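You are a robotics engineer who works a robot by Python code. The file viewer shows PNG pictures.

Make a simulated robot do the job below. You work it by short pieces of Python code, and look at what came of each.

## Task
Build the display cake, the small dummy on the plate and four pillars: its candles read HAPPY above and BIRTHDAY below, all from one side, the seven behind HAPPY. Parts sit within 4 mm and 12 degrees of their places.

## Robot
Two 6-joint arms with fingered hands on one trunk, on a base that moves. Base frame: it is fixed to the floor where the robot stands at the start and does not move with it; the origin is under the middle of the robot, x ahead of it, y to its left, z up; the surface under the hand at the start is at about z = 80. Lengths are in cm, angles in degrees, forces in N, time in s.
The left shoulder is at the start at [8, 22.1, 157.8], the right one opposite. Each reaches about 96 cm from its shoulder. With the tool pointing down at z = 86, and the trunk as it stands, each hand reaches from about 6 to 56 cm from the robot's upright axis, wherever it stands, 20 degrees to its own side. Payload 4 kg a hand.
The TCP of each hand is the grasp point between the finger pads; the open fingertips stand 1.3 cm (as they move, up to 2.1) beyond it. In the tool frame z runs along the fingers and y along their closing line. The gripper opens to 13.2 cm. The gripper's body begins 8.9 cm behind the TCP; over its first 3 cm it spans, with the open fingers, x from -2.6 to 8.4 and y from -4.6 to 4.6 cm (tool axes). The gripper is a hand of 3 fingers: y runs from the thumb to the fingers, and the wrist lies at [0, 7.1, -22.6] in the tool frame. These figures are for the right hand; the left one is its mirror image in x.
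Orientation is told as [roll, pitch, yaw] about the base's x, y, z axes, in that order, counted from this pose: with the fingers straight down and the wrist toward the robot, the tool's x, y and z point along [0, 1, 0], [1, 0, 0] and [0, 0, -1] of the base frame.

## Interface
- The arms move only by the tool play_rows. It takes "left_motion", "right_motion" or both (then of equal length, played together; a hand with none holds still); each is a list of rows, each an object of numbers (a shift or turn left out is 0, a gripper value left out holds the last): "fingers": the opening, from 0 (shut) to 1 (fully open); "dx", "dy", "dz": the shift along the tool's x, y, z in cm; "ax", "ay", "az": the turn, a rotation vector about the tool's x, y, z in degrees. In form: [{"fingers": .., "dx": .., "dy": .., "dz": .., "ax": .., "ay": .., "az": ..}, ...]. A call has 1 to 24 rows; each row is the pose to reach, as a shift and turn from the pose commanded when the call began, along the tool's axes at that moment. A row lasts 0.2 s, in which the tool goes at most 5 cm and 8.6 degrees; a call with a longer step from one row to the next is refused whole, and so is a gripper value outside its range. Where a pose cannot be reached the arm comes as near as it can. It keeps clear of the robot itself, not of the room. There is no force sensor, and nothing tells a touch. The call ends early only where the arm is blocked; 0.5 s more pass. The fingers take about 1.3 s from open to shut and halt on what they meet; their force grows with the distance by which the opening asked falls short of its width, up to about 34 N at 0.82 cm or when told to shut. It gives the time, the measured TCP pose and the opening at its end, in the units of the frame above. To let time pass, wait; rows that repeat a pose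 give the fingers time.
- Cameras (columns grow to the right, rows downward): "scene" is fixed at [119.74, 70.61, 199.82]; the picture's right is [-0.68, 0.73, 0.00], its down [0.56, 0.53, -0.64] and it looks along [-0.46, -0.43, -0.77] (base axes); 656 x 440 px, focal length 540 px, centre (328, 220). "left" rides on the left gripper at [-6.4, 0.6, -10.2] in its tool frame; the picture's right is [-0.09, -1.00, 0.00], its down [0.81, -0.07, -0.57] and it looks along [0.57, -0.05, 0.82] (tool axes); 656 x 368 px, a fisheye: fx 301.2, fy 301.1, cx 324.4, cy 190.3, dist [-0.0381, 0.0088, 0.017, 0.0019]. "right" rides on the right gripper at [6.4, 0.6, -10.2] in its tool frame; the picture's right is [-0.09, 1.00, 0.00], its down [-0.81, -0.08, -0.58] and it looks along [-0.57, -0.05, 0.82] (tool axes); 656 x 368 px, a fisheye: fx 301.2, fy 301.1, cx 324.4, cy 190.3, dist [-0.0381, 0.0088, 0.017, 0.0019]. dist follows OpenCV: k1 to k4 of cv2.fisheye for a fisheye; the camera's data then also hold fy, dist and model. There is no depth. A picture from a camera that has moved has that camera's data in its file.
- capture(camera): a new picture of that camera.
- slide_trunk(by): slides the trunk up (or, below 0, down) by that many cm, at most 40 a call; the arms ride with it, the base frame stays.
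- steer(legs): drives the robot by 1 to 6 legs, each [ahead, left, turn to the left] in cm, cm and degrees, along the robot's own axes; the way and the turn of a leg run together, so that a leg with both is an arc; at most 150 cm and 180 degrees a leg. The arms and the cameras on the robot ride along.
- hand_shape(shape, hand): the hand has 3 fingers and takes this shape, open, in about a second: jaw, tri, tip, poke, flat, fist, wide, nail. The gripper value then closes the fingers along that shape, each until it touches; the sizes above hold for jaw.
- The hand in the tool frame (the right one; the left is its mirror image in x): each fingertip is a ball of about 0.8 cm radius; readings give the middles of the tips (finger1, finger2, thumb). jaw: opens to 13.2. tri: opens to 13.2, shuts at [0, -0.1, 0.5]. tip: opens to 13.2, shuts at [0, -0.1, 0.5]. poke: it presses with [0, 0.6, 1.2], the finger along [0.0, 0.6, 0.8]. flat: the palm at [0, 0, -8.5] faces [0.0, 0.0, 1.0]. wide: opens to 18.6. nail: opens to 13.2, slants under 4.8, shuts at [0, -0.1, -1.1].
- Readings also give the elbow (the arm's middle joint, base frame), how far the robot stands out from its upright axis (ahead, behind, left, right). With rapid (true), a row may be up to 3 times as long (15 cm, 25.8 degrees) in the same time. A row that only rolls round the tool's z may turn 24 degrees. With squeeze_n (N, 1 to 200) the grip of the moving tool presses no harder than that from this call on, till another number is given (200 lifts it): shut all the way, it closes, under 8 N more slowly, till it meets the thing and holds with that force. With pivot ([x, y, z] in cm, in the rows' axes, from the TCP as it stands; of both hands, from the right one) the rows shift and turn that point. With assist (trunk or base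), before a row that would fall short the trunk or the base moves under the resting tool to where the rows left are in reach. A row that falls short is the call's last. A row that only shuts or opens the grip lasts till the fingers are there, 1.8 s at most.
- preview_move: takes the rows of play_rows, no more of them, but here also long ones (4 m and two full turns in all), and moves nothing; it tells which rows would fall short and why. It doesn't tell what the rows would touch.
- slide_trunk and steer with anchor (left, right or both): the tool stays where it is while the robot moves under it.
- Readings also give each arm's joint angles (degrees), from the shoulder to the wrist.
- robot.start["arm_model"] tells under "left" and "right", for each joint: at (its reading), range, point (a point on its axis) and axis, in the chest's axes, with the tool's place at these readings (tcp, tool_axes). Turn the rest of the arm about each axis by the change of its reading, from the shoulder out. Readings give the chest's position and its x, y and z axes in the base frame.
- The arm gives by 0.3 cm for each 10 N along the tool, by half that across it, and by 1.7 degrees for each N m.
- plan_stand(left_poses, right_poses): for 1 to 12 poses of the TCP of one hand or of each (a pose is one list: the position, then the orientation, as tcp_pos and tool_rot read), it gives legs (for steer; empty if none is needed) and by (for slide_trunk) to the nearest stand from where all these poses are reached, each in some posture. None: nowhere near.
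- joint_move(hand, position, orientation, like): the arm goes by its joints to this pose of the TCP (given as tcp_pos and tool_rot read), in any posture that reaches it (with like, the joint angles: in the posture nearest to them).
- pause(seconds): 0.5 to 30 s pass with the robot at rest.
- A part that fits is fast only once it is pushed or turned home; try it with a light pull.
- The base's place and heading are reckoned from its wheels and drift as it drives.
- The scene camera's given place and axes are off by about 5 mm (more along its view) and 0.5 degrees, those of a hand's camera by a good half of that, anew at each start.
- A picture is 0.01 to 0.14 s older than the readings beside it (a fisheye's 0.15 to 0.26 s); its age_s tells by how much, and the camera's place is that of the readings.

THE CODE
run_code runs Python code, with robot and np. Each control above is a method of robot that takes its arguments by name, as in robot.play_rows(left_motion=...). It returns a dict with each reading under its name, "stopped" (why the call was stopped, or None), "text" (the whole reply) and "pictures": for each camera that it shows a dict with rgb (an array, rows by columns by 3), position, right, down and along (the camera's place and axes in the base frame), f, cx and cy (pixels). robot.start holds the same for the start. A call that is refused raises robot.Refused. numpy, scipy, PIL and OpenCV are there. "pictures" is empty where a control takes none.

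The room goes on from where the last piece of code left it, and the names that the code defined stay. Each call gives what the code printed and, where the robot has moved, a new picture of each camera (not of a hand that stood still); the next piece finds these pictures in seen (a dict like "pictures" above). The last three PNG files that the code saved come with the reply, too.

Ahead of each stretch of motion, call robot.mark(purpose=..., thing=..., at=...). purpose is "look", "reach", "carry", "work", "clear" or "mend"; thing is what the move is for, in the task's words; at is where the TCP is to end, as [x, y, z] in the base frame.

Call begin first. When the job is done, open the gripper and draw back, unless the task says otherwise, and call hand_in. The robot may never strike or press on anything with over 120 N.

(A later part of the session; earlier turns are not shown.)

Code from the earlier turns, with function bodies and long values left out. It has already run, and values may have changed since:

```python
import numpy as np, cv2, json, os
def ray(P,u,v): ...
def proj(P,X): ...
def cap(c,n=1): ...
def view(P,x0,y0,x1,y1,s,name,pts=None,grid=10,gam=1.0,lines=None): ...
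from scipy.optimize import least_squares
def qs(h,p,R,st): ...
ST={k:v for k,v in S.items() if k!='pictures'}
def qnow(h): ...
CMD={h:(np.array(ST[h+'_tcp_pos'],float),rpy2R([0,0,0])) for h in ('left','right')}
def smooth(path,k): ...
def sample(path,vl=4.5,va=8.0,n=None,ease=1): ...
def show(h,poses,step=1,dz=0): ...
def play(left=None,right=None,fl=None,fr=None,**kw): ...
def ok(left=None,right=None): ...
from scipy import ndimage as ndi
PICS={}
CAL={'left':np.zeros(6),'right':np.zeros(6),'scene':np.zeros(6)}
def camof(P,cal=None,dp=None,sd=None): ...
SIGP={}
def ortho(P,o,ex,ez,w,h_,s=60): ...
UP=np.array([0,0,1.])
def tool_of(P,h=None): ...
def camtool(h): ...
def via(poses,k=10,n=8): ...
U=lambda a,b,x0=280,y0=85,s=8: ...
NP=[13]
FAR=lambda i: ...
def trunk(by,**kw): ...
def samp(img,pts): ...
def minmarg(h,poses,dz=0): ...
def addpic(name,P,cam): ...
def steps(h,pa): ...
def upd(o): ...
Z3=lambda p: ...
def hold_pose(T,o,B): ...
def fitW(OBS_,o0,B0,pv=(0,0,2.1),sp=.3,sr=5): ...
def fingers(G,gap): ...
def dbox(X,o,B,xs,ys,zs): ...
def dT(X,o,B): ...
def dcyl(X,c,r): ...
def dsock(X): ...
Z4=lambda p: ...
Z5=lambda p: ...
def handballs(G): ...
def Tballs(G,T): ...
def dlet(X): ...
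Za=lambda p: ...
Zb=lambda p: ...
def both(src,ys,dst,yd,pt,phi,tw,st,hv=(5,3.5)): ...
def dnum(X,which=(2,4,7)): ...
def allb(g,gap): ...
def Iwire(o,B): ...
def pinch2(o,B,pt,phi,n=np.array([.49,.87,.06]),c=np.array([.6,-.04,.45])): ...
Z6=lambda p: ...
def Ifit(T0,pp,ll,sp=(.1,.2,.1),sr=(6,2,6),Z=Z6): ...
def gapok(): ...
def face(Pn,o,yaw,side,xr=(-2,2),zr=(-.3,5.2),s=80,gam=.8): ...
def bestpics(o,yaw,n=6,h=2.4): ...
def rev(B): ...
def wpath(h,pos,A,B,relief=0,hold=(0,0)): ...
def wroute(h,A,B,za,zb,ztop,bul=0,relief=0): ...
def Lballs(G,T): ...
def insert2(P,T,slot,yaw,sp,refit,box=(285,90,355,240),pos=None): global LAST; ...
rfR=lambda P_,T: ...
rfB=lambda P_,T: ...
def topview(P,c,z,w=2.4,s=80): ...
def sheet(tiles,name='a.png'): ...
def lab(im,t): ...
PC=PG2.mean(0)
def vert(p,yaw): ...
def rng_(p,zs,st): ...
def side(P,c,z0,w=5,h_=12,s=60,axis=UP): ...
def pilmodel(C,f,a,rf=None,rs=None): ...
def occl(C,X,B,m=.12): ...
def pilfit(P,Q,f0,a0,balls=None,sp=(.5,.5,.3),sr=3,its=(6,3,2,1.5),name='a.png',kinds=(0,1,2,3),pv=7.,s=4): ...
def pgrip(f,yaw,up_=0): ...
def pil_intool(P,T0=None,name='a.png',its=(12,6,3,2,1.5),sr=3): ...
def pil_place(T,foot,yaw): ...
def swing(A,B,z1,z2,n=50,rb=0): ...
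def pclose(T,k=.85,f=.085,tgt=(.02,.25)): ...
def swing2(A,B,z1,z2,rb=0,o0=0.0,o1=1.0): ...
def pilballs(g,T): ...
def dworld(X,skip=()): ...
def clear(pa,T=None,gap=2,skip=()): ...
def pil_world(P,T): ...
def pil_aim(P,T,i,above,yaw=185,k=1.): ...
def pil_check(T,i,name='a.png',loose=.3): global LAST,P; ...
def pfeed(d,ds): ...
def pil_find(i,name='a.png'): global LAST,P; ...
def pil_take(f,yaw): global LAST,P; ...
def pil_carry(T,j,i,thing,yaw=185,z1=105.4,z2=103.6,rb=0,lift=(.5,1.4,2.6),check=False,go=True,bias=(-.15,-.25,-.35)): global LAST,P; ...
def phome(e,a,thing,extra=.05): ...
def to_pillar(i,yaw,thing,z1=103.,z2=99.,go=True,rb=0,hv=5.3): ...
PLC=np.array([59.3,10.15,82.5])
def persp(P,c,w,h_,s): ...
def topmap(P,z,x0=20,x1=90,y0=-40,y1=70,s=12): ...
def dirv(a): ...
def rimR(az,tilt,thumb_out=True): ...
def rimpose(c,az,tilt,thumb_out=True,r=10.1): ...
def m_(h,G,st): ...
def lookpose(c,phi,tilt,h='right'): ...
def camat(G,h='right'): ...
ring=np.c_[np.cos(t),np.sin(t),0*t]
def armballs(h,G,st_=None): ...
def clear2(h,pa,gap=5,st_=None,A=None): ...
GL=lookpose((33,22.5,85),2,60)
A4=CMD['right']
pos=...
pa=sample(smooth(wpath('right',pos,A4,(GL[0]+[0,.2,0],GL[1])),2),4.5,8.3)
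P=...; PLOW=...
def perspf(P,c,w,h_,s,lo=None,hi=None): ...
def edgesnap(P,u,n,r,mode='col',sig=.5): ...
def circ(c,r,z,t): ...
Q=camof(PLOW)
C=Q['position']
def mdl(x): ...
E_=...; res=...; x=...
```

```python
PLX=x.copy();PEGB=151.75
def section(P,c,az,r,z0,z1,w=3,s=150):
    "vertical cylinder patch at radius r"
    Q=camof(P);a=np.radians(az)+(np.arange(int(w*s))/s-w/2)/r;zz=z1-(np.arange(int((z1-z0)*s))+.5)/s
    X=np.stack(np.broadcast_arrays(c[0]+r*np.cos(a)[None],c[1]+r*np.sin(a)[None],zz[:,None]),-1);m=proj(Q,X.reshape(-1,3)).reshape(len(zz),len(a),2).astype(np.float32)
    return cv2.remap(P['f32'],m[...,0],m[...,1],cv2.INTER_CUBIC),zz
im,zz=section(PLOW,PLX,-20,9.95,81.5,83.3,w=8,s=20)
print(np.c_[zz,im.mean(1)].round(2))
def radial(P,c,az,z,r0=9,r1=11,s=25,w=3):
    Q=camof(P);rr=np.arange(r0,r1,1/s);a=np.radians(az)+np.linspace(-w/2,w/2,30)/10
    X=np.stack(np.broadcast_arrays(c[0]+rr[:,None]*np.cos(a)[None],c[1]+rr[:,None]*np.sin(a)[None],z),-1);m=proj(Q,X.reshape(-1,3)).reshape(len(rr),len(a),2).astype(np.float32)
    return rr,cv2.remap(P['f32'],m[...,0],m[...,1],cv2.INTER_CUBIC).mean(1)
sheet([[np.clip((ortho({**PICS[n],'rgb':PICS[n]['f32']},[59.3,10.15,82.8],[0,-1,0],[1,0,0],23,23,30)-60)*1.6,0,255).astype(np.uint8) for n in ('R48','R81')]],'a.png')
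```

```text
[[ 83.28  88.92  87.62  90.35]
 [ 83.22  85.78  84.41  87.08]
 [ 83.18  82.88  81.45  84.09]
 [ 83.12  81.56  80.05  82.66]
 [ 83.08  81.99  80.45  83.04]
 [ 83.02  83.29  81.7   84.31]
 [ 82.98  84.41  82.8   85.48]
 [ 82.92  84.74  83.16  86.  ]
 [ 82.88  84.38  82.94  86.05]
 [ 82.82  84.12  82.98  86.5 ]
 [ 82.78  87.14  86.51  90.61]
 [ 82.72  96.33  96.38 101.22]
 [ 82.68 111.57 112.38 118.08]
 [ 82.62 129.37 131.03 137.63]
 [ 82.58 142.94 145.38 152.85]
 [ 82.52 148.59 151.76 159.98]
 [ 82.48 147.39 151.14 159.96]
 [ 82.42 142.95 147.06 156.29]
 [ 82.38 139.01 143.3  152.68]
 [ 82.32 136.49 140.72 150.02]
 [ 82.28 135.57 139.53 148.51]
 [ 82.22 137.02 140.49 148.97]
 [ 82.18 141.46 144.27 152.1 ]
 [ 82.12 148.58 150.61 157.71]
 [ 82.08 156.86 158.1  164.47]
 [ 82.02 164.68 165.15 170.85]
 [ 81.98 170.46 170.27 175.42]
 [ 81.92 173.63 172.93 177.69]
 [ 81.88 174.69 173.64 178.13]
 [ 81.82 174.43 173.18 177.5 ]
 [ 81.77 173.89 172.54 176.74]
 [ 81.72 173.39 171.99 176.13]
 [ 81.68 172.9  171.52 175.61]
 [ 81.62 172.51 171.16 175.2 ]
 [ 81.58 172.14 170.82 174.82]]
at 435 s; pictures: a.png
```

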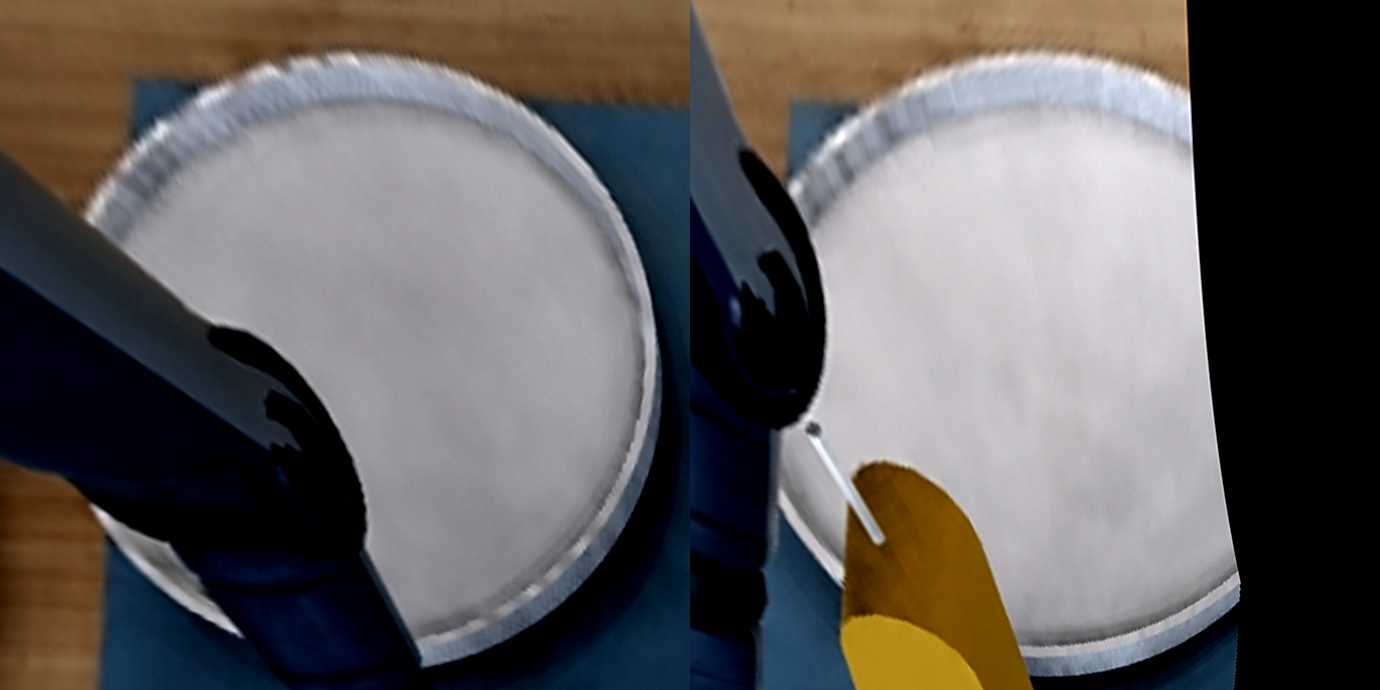

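```python
def ballsil(C,c,r,ax,span=95,n=16):
    "silhouette of the ball's free cap; ax points along the phalanx toward the tip"
    d=c-C;L=np.linalg.norm(d);d=d/L;e1=ax-d*(ax@d);e1/=np.linalg.norm(e1);e2=np.cross(d,e1);t=np.radians(np.linspace(-span,span,n))
    N=np.outer(np.cos(t),e1)+np.outer(np.sin(t),e2);k=r/L;return c+r*(N*np.sqrt(1-k*k)-d*k),N
def tipobs(P,Q,tips,r=.8,rad=3,span=70):
    out=[]
    for c in tips:
        ax=np.array([0,-np.sign(c[1])*.55,.83]);X,N=ballsil(Q['position'],c,r,ax,span);u=proj(Q,X);n=proj(Q,X+.01*N)-u;n/=np.linalg.norm(n,axis=1)[:,None]
        E_,g,good=edgesnap(P,u,n,rad,'col');out.append((E_,n,good&(g>3),ax))
    return out
def tipres(Q,tips,O,r=.8,span=70): return np.concatenate([(((E_-proj(Q,ballsil(Q['position'],c,r,ax,span)[0]))*n).sum(1))[good] for c,(E_,n,good,ax) in zip(tips,O)])
def tipfit(P,h,y1,name=None):
    Q=camtool(h);s=1 if h=='right' else -1
    mk=lambda x:np.array([[1.2*s,x[0],x[1]],[-1.2*s,x[0],x[1]],[0,x[2],x[3]]])+[x[5],0,0]
    x=np.array([y1,.5,-y1-.1,.38,.8,0])
    for rad in (5,3,2):
        O=tipobs(P,Q,mk(x),x[4],rad);S_=least_squares(lambda x:np.r_[tipres(Q,mk(x),O,x[4])/.3,(x[1]-.5)/.1,(x[3]-.38)/.1,(x[4]-.8)/.02,x[5]/.2],x,loss='soft_l1');x=S_.x
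    print(P.get('name'),'y1,z1,yt,zt,r,dx',x,'rms',np.sqrt(np.mean(tipres(Q,mk(x),O,x[4])**2)).round(2))
    if name: view(P,220,110,440,230,6,name,gam=.7,pts=np.vstack([o[0][o[2]] for o in O]),lines=[proj(Q,ballsil(Q['position'],c,x[4],o[3],110)[0]) for c,o in zip(mk(x),O)])
    return x
tipfit(PICS['R87'],'right',2.3,'a.png');tipfit(PICS['R116'],'right',3.35);tipfit(PICS['R124'],'right',3.35);tipfit(PICS['R131'],'right',3.35);tipfit(PICS['R103'],'right',3.35)
NP[0]+=1;PL0=addpic('L%d'%NP[0],cap('left',6),'left');tipfit(PL0,'left',2.25,'b.png');print(ST['left_fingertips'])
```

```text
R87 y1,z1,yt,zt,r,dx [ 2.39  0.61 -2.45  0.59  0.9  -0.22] rms 0.49
R116 y1,z1,yt,zt,r,dx [ 3.52  0.87 -3.61  0.91  0.87 -0.38] rms 0.43
R124 y1,z1,yt,zt,r,dx [ 3.45  0.66 -3.56  0.69  0.85 -0.21] rms 0.43
R131 y1,z1,yt,zt,r,dx [ 3.5   0.78 -3.58  0.8   0.86 -0.29] rms 0.39
R103 y1,z1,yt,zt,r,dx [ 3.49  0.67 -3.54  0.68  0.85 -0.22] rms 0.46
L139 y1,z1,yt,zt,r,dx [ 2.39  0.96 -2.39  0.91  0.87  0.42] rms 0.68
[[-1.22, 2.15, 0.48], [1.24, 2.25, 0.5], [-0.09, -2.46, 0.37]]
at 435 s; pictures: a.png, b.png
```

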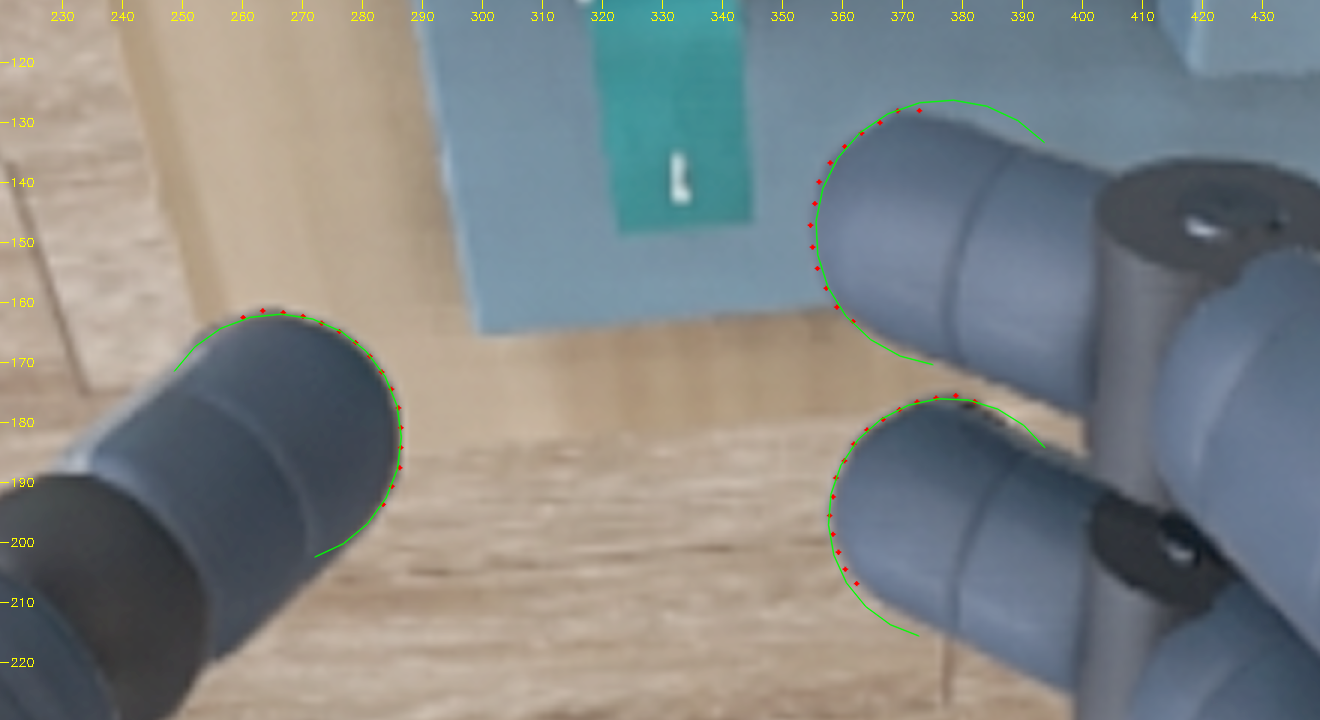

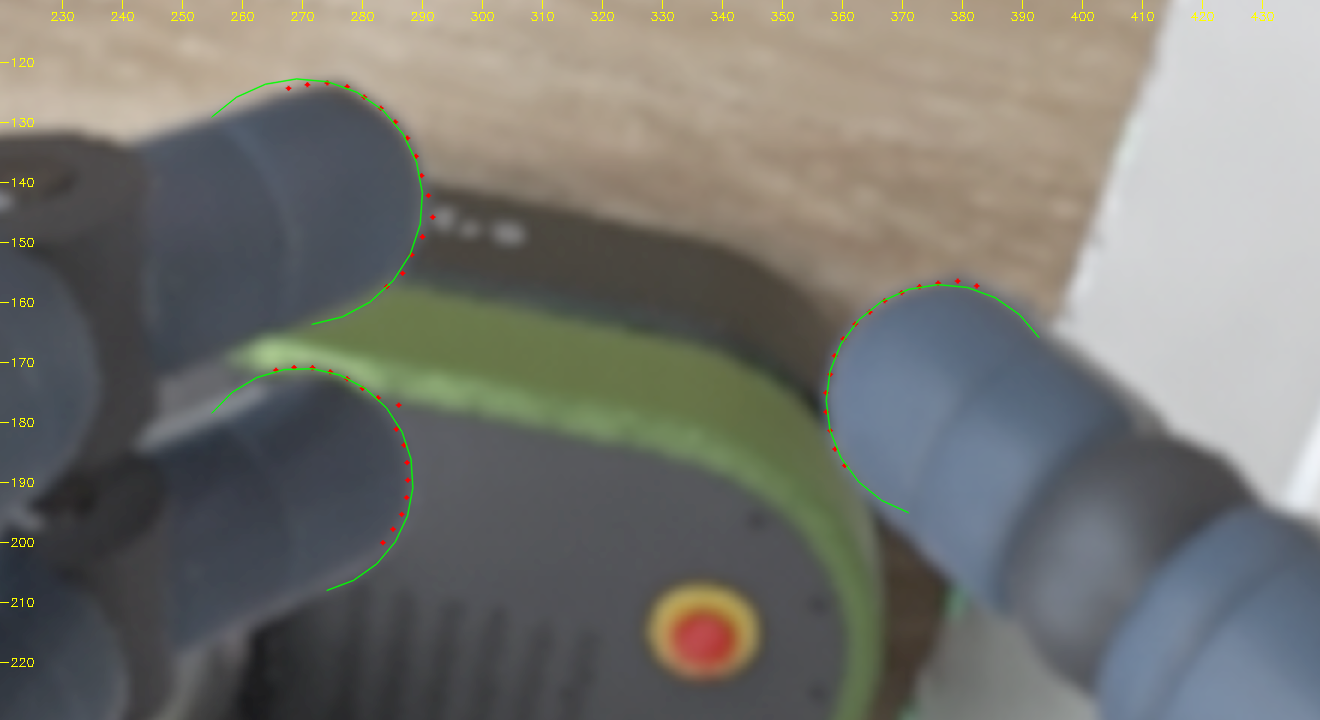

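```python
def gm(im,s):
    f=ndi.gaussian_filter(im,(s,s,0));return np.sqrt((np.gradient(f,axis=0)**2+np.gradient(f,axis=1)**2).sum(-1))
Rr=PICS['R87'];Lm=dict(PL0);
# mirror about the principal point
mx=(2*PL0['cx']-np.arange(656,dtype=np.float32))[None].repeat(368,0).astype(np.float32);my=np.arange(368,dtype=np.float32)[:,None].repeat(656,1)
Lm['f32']=cv2.remap(PL0['f32'],mx,my,cv2.INTER_CUBIC);Lm['rgb']=np.clip(Lm['f32'],0,255).astype(np.uint8)
view(Rr,110,110,550,368,3,'a.png',gam=.55);view(Lm,110,110,550,368,3,'b.png',gam=.55)
print(Rr['cx'],Rr['cy'],PL0['cx'],PL0['cy'],Rr['f'],PL0['f'])
```

```text
324.4 190.3 324.4 190.3 301.2 301.2
at 435 s; pictures: a.png, b.png
```

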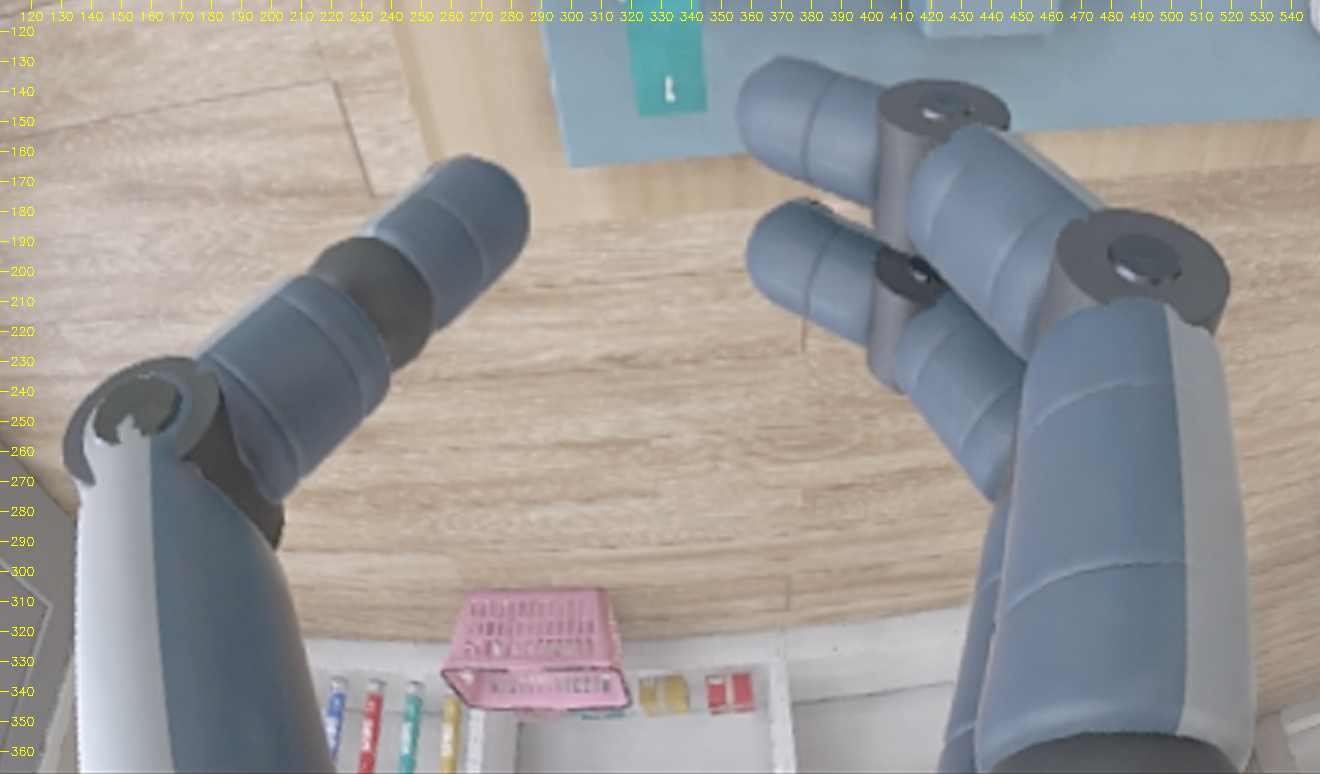

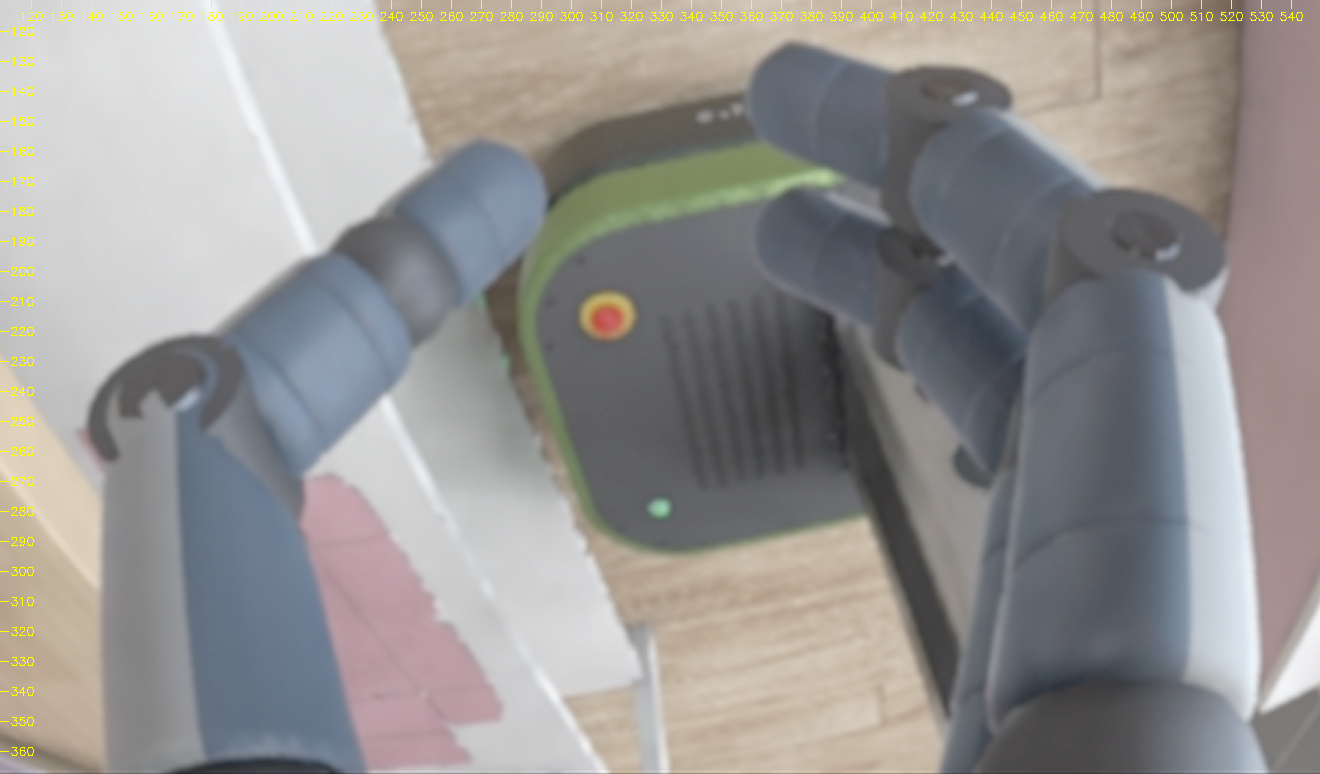

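```python
prs=[((785,56),(797,42),1.9,(3,.5)),((736,108),(749,93),1.2,(.5,2)),((746,257),(755,238),-1.2,(.5,2)),((466,155),(484,140),.65,(2,.5)),((530,215),(547,195),0,(.5,2)),
((943,109),(949,95),2.1,(.5,.5)),((1145,259),(1145,236),2.3,(.6,.6)),((873,265),(878,245),-.3,(.7,1.5)),((128,415),(151,391),1.2,(.6,.6)),((93,487),(116,461),1.2,(.8,.8)),
((1175,385),(1178,357),2.3,(1,1)),((1183,565),(1186,524),2.3,(1,1)),((1180,735),(1186,682),2.3,(1,1)),((277,548),(302,520),.2,(1,1)),((1166,305),(1165,278),2.3,(1,1)),((330,770),(363,760),0.,(1.5,30)),((77,700),(103,680),0.,(.7,30)),((1254,700),(1261,680),1.5,(.7,30))]
Qr=camtool('right');X=[];Ul=[];Sg=[]
for a_,b_,xx,sg in prs:
    ua=U(*a_,110,110,3);w=ray(Qr,*ua);X.append(Qr['position']+w*(xx-Qr['position'][0])/w[0]);Ul.append(U(*b_,110,110,3));Sg.append(sg)
X=np.array(X);Ul=np.array(Ul);Sg=np.array(Sg);print(X.round(1).tolist())
Xl=X*[-1,1,1];Ul[:,0]=2*324.4-Ul[:,0];c0=CAL['left'].copy()
def rs(x):
    CAL['left']=x[:6];Xo=Xl.copy();Xo[:,1]+=np.sign(Xo[:,1])*x[6]*np.clip((Xo[:,2]+9)/9,0,1)
    return np.r_[((proj(camtool('left'),Xo)-Ul)/Sg).ravel(),x[:3]/.3,x[3:6]/.3,x[6]/.08]
S_=least_squares(rs,np.zeros(7));print(S_.x,np.sqrt(np.diag(np.linalg.inv(S_.jac.T@S_.jac))),rs(S_.x).round(1),'old',c0)
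print(camtool('left')['position'],camtool('right')['position'])
```

```text
[[1.9, 2.1, 0.6], [1.2, 1.5, 0.6], [-1.2, 1.5, 0.5], [0.7, -2.4, 0.9], [0.0, -1.5, 0.2], [2.1, 3.6, -1.6], [2.3, 4.6, -4.8], [-0.3, 3.0, -1.1], [1.2, -5.0, -4.7], [1.2, -5.0, -5.7], [2.3, 4.1, -6.2], [2.3, 3.5, -7.7], [2.3, 3.1, -8.7], [0.2, -3.4, -5.5], [2.3, 4.5, -5.4], [0.0, -2.4, -7.7], [0.0, -5.2, -7.4], [1.5, 4.2, -8.4]]
[ 0.03 -0.08 -0.34 -0.36  0.13 -0.05 -0.02] [0.03 0.02 0.01 0.12 0.15 0.09 0.01] [ 0.3  0.8  1.8  0.2 -0.   0.5  0.2 -0.3  0.4  0.6 -0.4 -0.6 -1.1  0.2 -1.2  0.6 -1.   0.1 -1.2  0.1  0.3 -0.9 -0.6 -0.6 -0.8 -0.2  0.3  0.3 -0.9  0.5  1.6
 -0.3  1.  -0.1  1.8 -0.3  0.1 -0.3 -1.1 -1.2  0.4 -0.2 -0.2] old [ 0.03  0.03 -0.16  0.02 -0.03  0.05]
[ -6.66   0.59 -10.44] [  6.64   0.76 -10.15]
at 435 s; pictures: none, as the robot has not moved
```

```python
CAL['left']=S_.x[:6].copy()
def thumb_pose(c,az,r,z,gap,tilt=40):
    "tool pose with the thumb's ball at radius r and height z from c"
    R=rimR(az,tilt);return np.array(c)+dirv(az)*r+UP*z-R@[0,-(gap/2+.85),.37],R
PM=np.array([59.33,10.07,80.78])       # plate centre at mat level
PE=np.r_[PC[:2],99.65-1.04]            # the same point of the plate when seated
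def static(h,g,gap,st_):
    gm=g if h=='right' else (g[0],g[1]*[-1,1,1]);B=np.r_[allb(gm,gap),armballs(h,g,st_)];d=dworld(B);d.pop('peg');d['rack']=min(dcyl(B,FAR(i),1.2) for i in range(9));k=min(d,key=d.get);return '%s %.1f'%(k,d[k])
for psi in (120,125,130,135,140,145):
    s='%d'%psi
    for c,ps,czs in ((PM,psi,(136,139.3,142)),(PE,psi-19.8,(155,158))):
        for h,az in (('left',ps),('right',ps+180)):
            g=thumb_pose(c,az,11.3,.85,2.6);s+=' | %s %s %s'%(h[0],[m_(h,g,(2.67,27.16,-.8,cz)) for cz in czs],static(h,g,2.6,(2.67,27.16,-.8,czs[1])))
    print(s)
for h,az in (('left',130),('right',310)):
    for c,a,cz in ((PM,az,139.3),(PE,az-19.8,158)): print(h,qs(h,*thumb_pose(c,a,11,.8,.7),(2.67,27.16,-.8,cz))[0].round(0))
print(qnow('left'),qnow('right'))
```

```text
120 | l [9, 15, 19] cake 0.2 | r [19, 15, 11] dummy 0.9 | l [10, 15] pil 2.1 | r [16, 21] pil 2.1
125 | l [9, 15, 19] cake 0.9 | r [16, 12, 7] dummy 1.1 | l [10, 15] pil 1.8 | r [17, 23] pil 1.8
130 | l [9, 14, 19] cake 2.1 | r [14, 9, 1] dummy 2.0 | l [9, 14] pil 1.7 | r [19, 22] pil 1.7
135 | l [9, 14, 19] num 2.4 | r [11, 5, -99] dummy 3.2 | l [9, 14] pil 1.6 | r [21, 19] pil 1.6
140 | l [9, 14, 19] num 1.0 | r [8, -99, -99] dummy 4.6 | l [9, 14] pil 1.6 | r [19, 16] pil 1.6
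145 | l [9, 14, 19] num -0.5 | r [4, -99, -99] dummy 6.1 | l [9, 14] pil 1.6 | r [16, 12] pil 1.6
left [-34.   7.  92.   0. -99. -16.]
left [ 22.   1.  97.  -0. -99. -91.]
right [   8.   46.   31.   -0.  -77. -139.]
right [-24.  28.  61.   0. -89. -87.]
[  99.5  -10.6  117.    36.2 -101.5   93.1] [-59.3 -14.3 102.1 -66.8 -99.  -14.1]
at 435 s; pictures: none, as the robot has not moved
```

```python
PSI=130
HL=thumb_pose(PM,PSI,11.45,.85+2.6,2.6);HR=thumb_pose(PM,PSI+180,11.45,.85+2.6,2.6);print(HL[0],HR[0])
def wvia(h,pts,B,k=8,relief=0):
    A=CMD[h];pos=np.array([p for p,_ in via([(np.array(x,float),A[1]) for x in [A[0]]+list(pts)+[B[0]]],k)]);return smooth(wpath(h,pos,A,B,relief),2)
for pts in ([(20,78,98),(33,62,106),(42,40,106),(48,24,96)],[(20,80,98),(36,66,106),(46,42,107),(50,24,97)],[(18,76,94),(28,60,102),(34,40,102),(45,24,94)]):
    try:
        pL=wvia('left',pts,HL);a=sample(pL,4.8,8.2);print(len(a),minmarg('left',a));clear2('left',a,2.8)
    except Exception as e: print('err',e)
pR=wvia('right',[(50,20,91),(60,8,91)],HR);b=sample(pR,4.8,8.2);print(len(b),minmarg('right',b));clear2('right',b,4);show('right',b,2)
```

```text
[52.88 17.76 85.9 ] [65.78  2.38 85.9 ]
31 (-27.5, 15)
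left {'cakeL': (2.4, 29), 'dumL': (27.6, 30), 'num': (4.2, 30), 'dummy': (22.4, 30), 'cake': (3.1, 30), 'pil': (5.3, 24), 'table': (2.6, 30), 'rack': (6.7, 30)}
31 (-13.0, 15)
left {'cakeL': (1.7, 25), 'dumL': (27.6, 30), 'num': (4.2, 30), 'dummy': (22.4, 30), 'cake': (3.1, 30), 'pil': (3.1, 23), 'table': (2.6, 30), 'rack': (6.7, 30)}
31 (-45.6, 14)
left {'cakeL': (2.6, 29), 'dumL': (27.6, 30), 'num': (4.2, 30), 'dummy': (22.4, 30), 'cake': (3.1, 30), 'pil': (7.8, 29), 'table': (2.6, 30), 'rack': (6.5, 29)}
13 (11.4, 12)
right {'cakeL': (6.4, 0), 'dumL': (10.6, 8), 'num': (0.6, 3), 'dummy': (4.1, 12), 'cake': (3.6, 0), 'pil': (12.4, 0), 'table': (2.2, 12), 'rack': (2.4, 0)}
0 [46.38 21.76 87.04] [-56.  -1.  92.] (array([-54., -14., 107., -64., -97., -22.]), np.float64(18.5))
2 [51.78 17.85 90.99] [-42.  -8.  92.] (array([-34.,  -9., 117., -48., -94., -50.]), np.float64(21.5))
4 [56.03 12.76 91.  ] [-29. -11.  99.] (array([-16.,  -1., 114., -33., -91., -78.]), np.float64(24.4))
6 [59.73  8.39 90.77] [-21. -14. 112.] (array([  -4.,    7.,  106.,  -20.,  -88., -103.]), np.float64(26.9))
8 [62.78  5.3  88.55] [-14. -20. 123.] (array([   3.,   17.,   90.,  -10.,  -86., -121.]), np.float64(28.7))
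10 [65.08  3.06 86.51] [ -8. -30. 131.] (array([   7.,   30.,   67.,   -2.,  -86., -135.]), np.float64(29.4))
12 [65.78  2.38 85.9 ] [ -0. -40. 130.] (array([   8.,   44.,   41.,   -0.,  -84., -139.]), np.float64(30.6))
at 435 s; pictures: none, as the robot has not moved
```

```python
shL=np.array([10.6,49.5])
arc=lambda r,a,z:(shL[0]+r*np.cos(np.radians(a)),shL[1]+r*np.sin(np.radians(a)),z)
for pts in ([arc(38,75,94),arc(43,50,101),arc(45,25,105),arc(45,0,106),arc(46,-22,105),arc(50,-34,97)],[arc(38,75,93),arc(45,50,100),arc(47,25,105),arc(47,0,107),arc(47,-22,106),arc(50,-35,98)]):
    pL=wvia('left',pts,HL,k=6);a=sample(pL,4.8,8.2);print(len(a),minmarg('left',a));clear2('left',a,2.8)
pR=wvia('right',[(51,22,89),(57,17,91),(63,7,91)],HR);b=sample(pR,4.8,8.2);print(len(b),minmarg('right',b));clear2('right',b,4)
show('left',a,2)
```

```text
31 (7.2, 18)
left {'cakeL': (2.2, 26), 'dumL': (27.6, 30), 'num': (4.2, 30), 'dummy': (22.4, 30), 'cake': (3.1, 30), 'pil': (1.9, 23), 'table': (2.6, 30), 'rack': (6.7, 30)}
32 (9.1, 22)
left {'cakeL': (2.8, 30), 'dumL': (27.6, 31), 'num': (4.2, 31), 'dummy': (22.4, 31), 'cake': (3.1, 31), 'pil': (2.8, 23), 'table': (2.6, 31), 'rack': (6.7, 31)}
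13 (11.4, 12)
right {'cakeL': (4.9, 1), 'dumL': (11.3, 9), 'num': (1.7, 3), 'dummy': (4.1, 12), 'cake': (2.7, 1), 'pil': (11.3, 1), 'table': (2.2, 12), 'rack': (2.3, 0)}
0 [12.81 82.93 86.03] [  -7.   -6. -178.] (array([  96.,  -10.,  119.,   35., -101.,   93.]), np.float64(11.0))
2 [17.43 84.92 90.25] [-17.  -9. 170.] (array([  87.,  -10.,  125.,   34., -102.,   88.]), np.float64(13.4))
4 [22.85 85.92 93.88] [-24. -13. 159.] (array([  78.,   -9.,  129.,   32., -102.,   82.]), np.float64(13.2))
6 [28.99 85.2  96.14] [-30. -17. 146.] (array([  69.,   -8.,  131.,   29., -102.,   75.]), np.float64(12.9))
8 [35.59 84.43 98.56] [-35. -23. 133.] (array([  59.,   -5.,  131.,   27., -102.,   68.]), np.float64(12.7))
10 [ 41.72  81.63 100.8 ] [-39. -29. 121.] (array([  50.,   -4.,  132.,   25., -103.,   60.]), np.float64(12.4))
12 [ 46.55  76.47 102.57] [-42. -35. 108.] (array([  41.,   -5.,  134.,   22., -103.,   52.]), np.float64(12.1))
14 [ 51.51  71.16 104.38] [-44. -42.  95.] (array([  31.,   -4.,  134.,   20., -103.,   44.]), np.float64(11.8))
16 [ 54.31  64.34 105.51] [-44. -48.  80.] (array([  22.,   -5.,  136.,   17., -104.,   36.]), np.float64(10.7))
18 [ 55.94  56.99 106.25] [-41. -54.  64.] (array([  13.,   -5.,  138.,   14., -104.,   28.]), np.float64(9.4))
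20 [ 57.38  49.55 106.92] [-37. -60.  45.] (array([   3.,   -5.,  137.,   12., -104.,   20.]), np.float64(9.8))
22 [ 56.14  41.99 106.57] [-27. -64.  22.] (array([  -6.,   -6.,  138.,    9., -104.,   11.]), np.float64(9.1))
24 [ 54.69  34.52 106.14] [-15. -66.  -4.] (array([ -15.,   -5.,  137.,    6., -105.,    3.]), np.float64(10.2))
26 [ 53.1   27.33 102.7 ] [ -2. -62. -30.] (array([ -24.,   -4.,  131.,    4., -105.,   -5.]), np.float64(9.9))
28 [51.72 20.73 97.07] [  4. -55. -48.] (array([ -31.,    1.,  120.,    1., -105.,  -13.]), np.float64(9.6))
30 [52.63 18.33 88.14] [  1. -42. -50.] (array([ -33.,    7.,  100.,    0., -105.,  -15.]), np.float64(9.5))
31 [52.88 17.76 85.9 ] [ -0. -40. -50.] (array([ -33.,    9.,   95.,    0., -104.,  -16.]), np.float64(10.7))
at 435 s; pictures: none, as the robot has not moved
```

```python
HL=thumb_pose(PM,PSI,11.5,.85+2.4,2.9);HR=thumb_pose(PM,PSI+180,11.5,.85+2.4,2.9)
pL=wvia('left',[arc(38,75,93),arc(45,50,100.5),arc(47.5,25,106),arc(47.5,0,108.5),arc(47.5,-22,107.5),arc(50.5,-35,98.5)],HL,k=6);a=sample(pL,4.9,8.3);clear2('left',a,2.9)
pR=wvia('right',[(51,22.3,89),(57,17.5,91),(63,7,91)],HR);b=sample(pR,4.8,8.2,n=16);clear2('right',b,4)
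print(steps('left',a),steps('right',b))
if ok(left=a,right=b):
    robot.mark(purpose='reach',thing='plate',at=[float(x) for x in thumb_pose(PM,PSI+180,11,.8,.7)[0]])
    play(left=a,right=b,fr=[.37,.33,.29,.25,.22])
def look2(n=3):
    global PR,PL_
    upd(robot.pause(seconds=.5));out=[]
    for h in ('left','right'):
        NP[0]+=1;P=addpic(h[0].upper()+str(NP[0]),cap(h,n),h);SIGP[P['name']]=np.array([.06,.06,.06,.08,.08,.08]);out.append(P)
    PL_,PR=out;return out
look2()
rl=lambda P,c=PM:[proj(camof(P),c+UP*z+r*np.c_[np.cos(tt),np.sin(tt),0*tt]) for tt in [np.linspace(0,2*np.pi,145)] for r,z in ((10.24,1.04),(10.24,1.95),(9.95,1.95))]
view(PR,0,0,656,368,2,'a.png',gam=.8,grid=0,lines=rl(PR));view(PL_,0,0,656,368,2,'b.png',gam=.8,grid=0,lines=rl(PL_))
```

```text
left {'cakeL': (2.8, 29), 'dumL': (27.6, 30), 'num': (4.1, 30), 'dummy': (22.3, 30), 'cake': (3.1, 30), 'pil': (4.0, 23), 'table': (2.4, 30), 'rack': (6.7, 30)}
right {'cakeL': (4.8, 2), 'dumL': (11.3, 12), 'num': (1.9, 4), 'dummy': (4.0, 15), 'cake': (2.4, 1), 'pil': (11.2, 1), 'table': (2.1, 15), 'rack': (2.2, 0)}
(np.float64(4.871030022633325), np.float64(8.25090011086412)) (np.float64(3.0735865278469974), np.float64(6.461034903841509))
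left 31 rows (8.3, 21) every row is in reach
right 16 rows (11.4, 15) every row is in reach
left t 442.6 at [53.17 17.13 86.26] [-0.2, -40.0, -49.8] err [ 0.25 -0.58  0.47] [-0.1   0.12  0.07] gap 2.86 q [ -34.    9.   96.    0. -104.  -15.] chest [3.04, 27.13, 139.28]
right t 442.6 at [65.72  2.67 85.94] [-0.2, -39.9, 130.1] err [-0.02  0.24  0.15] [ 0.02 -0.18 -0.03] gap 2.95 q [   8.   41.   46.    0.  -86. -139.] chest [3.04, 27.13, 139.28]
at 443 s; pictures: scene, right, left, a.png, b.png
```

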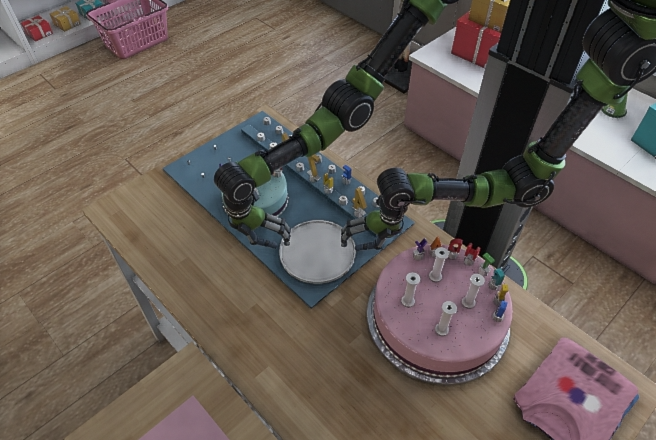

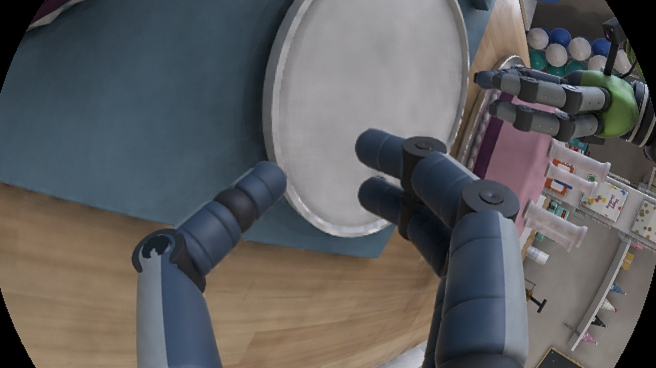

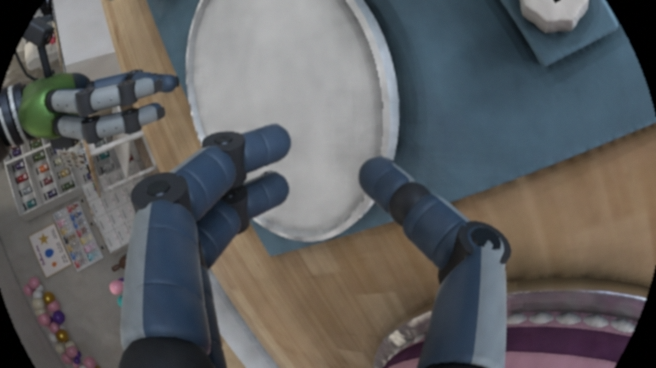

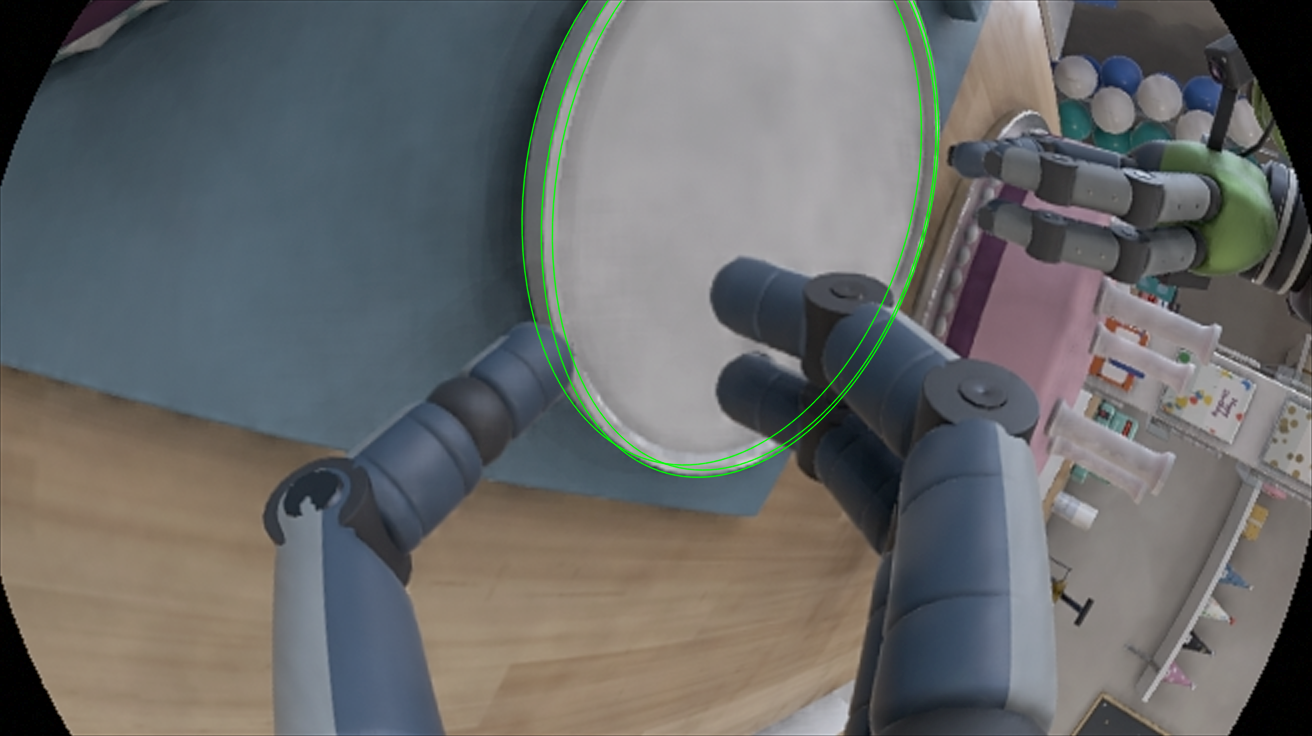

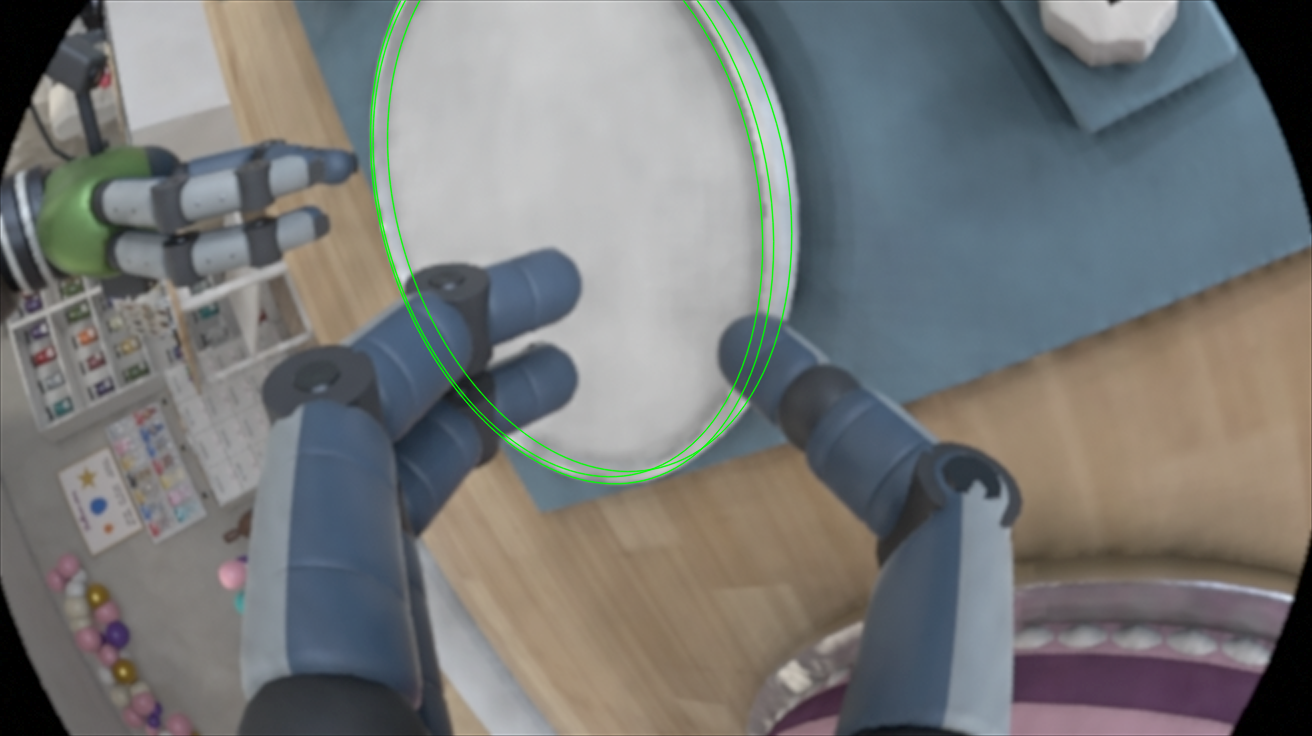

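```python
RP,ZB,ZT=10.24,1.04,1.95
def handb(P,gap=None):
    h=P['cam'];g=tool_of(P);gap=max(.5,ST[h+'_finger_gap'] if gap is None else gap);return fingers(g if h=='right' else (g[0],g[1]*[-1,1,1]),gap)
def discmodel(C,c,a,R_=RP,zb=ZB,zt=ZT,n=120,top=True):
    e1=np.cross([0,1,0],a);e1/=np.linalg.norm(e1);e2=np.cross(a,e1);t=np.arange(n)*2*np.pi/n;rad=np.outer(np.cos(t),e1)+np.outer(np.sin(t),e2);tg=np.cross(a,rad)
    return c+R_*rad+a*zb,c+R_*rad+a*zt,rad,tg
def platefit(P,c0,a0=UP,sp=.5,sr=.2,its=(6,3,2,1.5),name='a.png',other=None,R_=None,mask=None):
    R_=R_ or RP;Q=camof(P);C=Q['position'];B=handb(P)
    if other is not None: B=np.r_[B,other]
    c0=np.array(c0,float)
    def T(x): a=a0+np.radians([x[3],x[4],0]);a=a/np.linalg.norm(a);return c0+x[:3],a
    x=np.zeros(5);Xb,Xt,rad,tg=discmodel(C,*T(x),R_);w=C-Xb;w/=np.linalg.norm(w,axis=1)[:,None];fc=(w*rad).sum(1)
    near=fc>.03;far=fc<-.03;both_=fc>.2
    def M(x): Xb,Xt,rad,tg=discmodel(C,*T(x),R_);return np.r_[Xb[near],Xt[far],Xt[both_]],np.r_[tg[near],tg[far],tg[both_]]
    K=np.r_[np.zeros(near.sum()),np.ones(far.sum()),2*np.ones(both_.sum())]
    for r in its:
        X,tg=M(x);u=proj(Q,X);t_=proj(Q,X+.01*tg)-u;t_/=np.linalg.norm(t_,axis=1)[:,None];n=np.c_[t_[:,1],-t_[:,0]];uc=proj(Q,T(x)[0]+UP*ZT);n*=np.sign(((u-uc)*n).sum(1))[:,None]
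        E_,g,good=edgesnap(P,u,n,r,'col');good&=~occl(C,X,B,.25)&(u[:,0]>4)&(u[:,0]<651)&(u[:,1]>3)&(u[:,1]<363)&(g>3)&((K<2)|(r<2.5))&((X-C)@Q['along']>0)
        if mask is not None: good&=mask(u,K)
        res=lambda x:((E_-proj(Q,M(x)[0]))*n).sum(1)
        S_=least_squares(lambda x:np.r_[res(x)[good]/np.where(K[good]==2,.8,.4),x[:3]/sp,x[3:]/sr],x,loss='soft_l1');x=S_.x
    e=res(x);c,a=T(x);print(P['name'],'plate',c,'tilt',np.degrees(a[:2]).round(2),'sd',np.sqrt(np.diag(np.linalg.inv(S_.jac.T@S_.jac))),[(int((good&(K==k)).sum()),round(float(np.median(e[good&(K==k)])),2) if (good&(K==k)).any() else None) for k in range(3)],'rms',np.sqrt(np.mean(e[good]**2)).round(2))
    if name:
        Xb,Xt,_,_=discmodel(C,c,a,R_);u=proj(Q,np.r_[Xb,Xt]);lo=np.maximum(0,u.min(0)-30);hi=np.minimum([656,368],u.max(0)+30)
        view(P,*lo,*hi,max(2,min(4,int(1000/(hi-lo).max()))),name,gam=.8,pts=E_[good],lines=[proj(Q,Xb),proj(Q,Xt)])
    return c,a
cR,aR=platefit(PR,PM);cL,aL=platefit(PL_,PM,name='b.png')
for R_ in (10.2,10.3): platefit(PR,PM,name=None,R_=R_)
platefit(PR,PM,name=None,sr=3);platefit(PL_,PM,name=None,sr=3)
```

```text
R141 plate [59.24 10.11 80.75] tilt [ 0.1  -0.02] sd [0.01 0.02 0.02 0.08 0.09] [(18, -0.0), (41, -0.02), (15, 0.12)] rms 0.16
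L140 plate [59.06 10.09 80.83] tilt [ 0.03 -0.15] sd [0.02 0.01 0.02 0.09 0.08] [(17, 0.02), (42, -0.01), (13, -0.11)] rms 0.13
R141 plate [59.26 10.05 80.8 ] tilt [ 0.11 -0.01] sd [0.01 0.02 0.02 0.08 0.09] [(18, -0.01), (41, -0.01), (15, 0.12)] rms 0.16
R141 plate [59.21 10.2  80.69] tilt [ 0.1  -0.01] sd [0.01 0.02 0.02 0.08 0.09] [(18, -0.02), (41, -0.01), (15, 0.11)] rms 0.16
R141 plate [59.24 10.12 80.75] tilt [ 0.14 -0.02] sd [0.01 0.03 0.02 0.09 0.1 ] [(18, -0.01), (41, -0.0), (15, 0.11)] rms 0.16
L140 plate [59.06 10.09 80.83] tilt [ 0.04 -0.16] sd [0.02 0.01 0.02 0.1  0.08] [(17, -0.0), (42, -0.0), (13, -0.13)] rms 0.13
at 443 s; pictures: a.png, b.png
```

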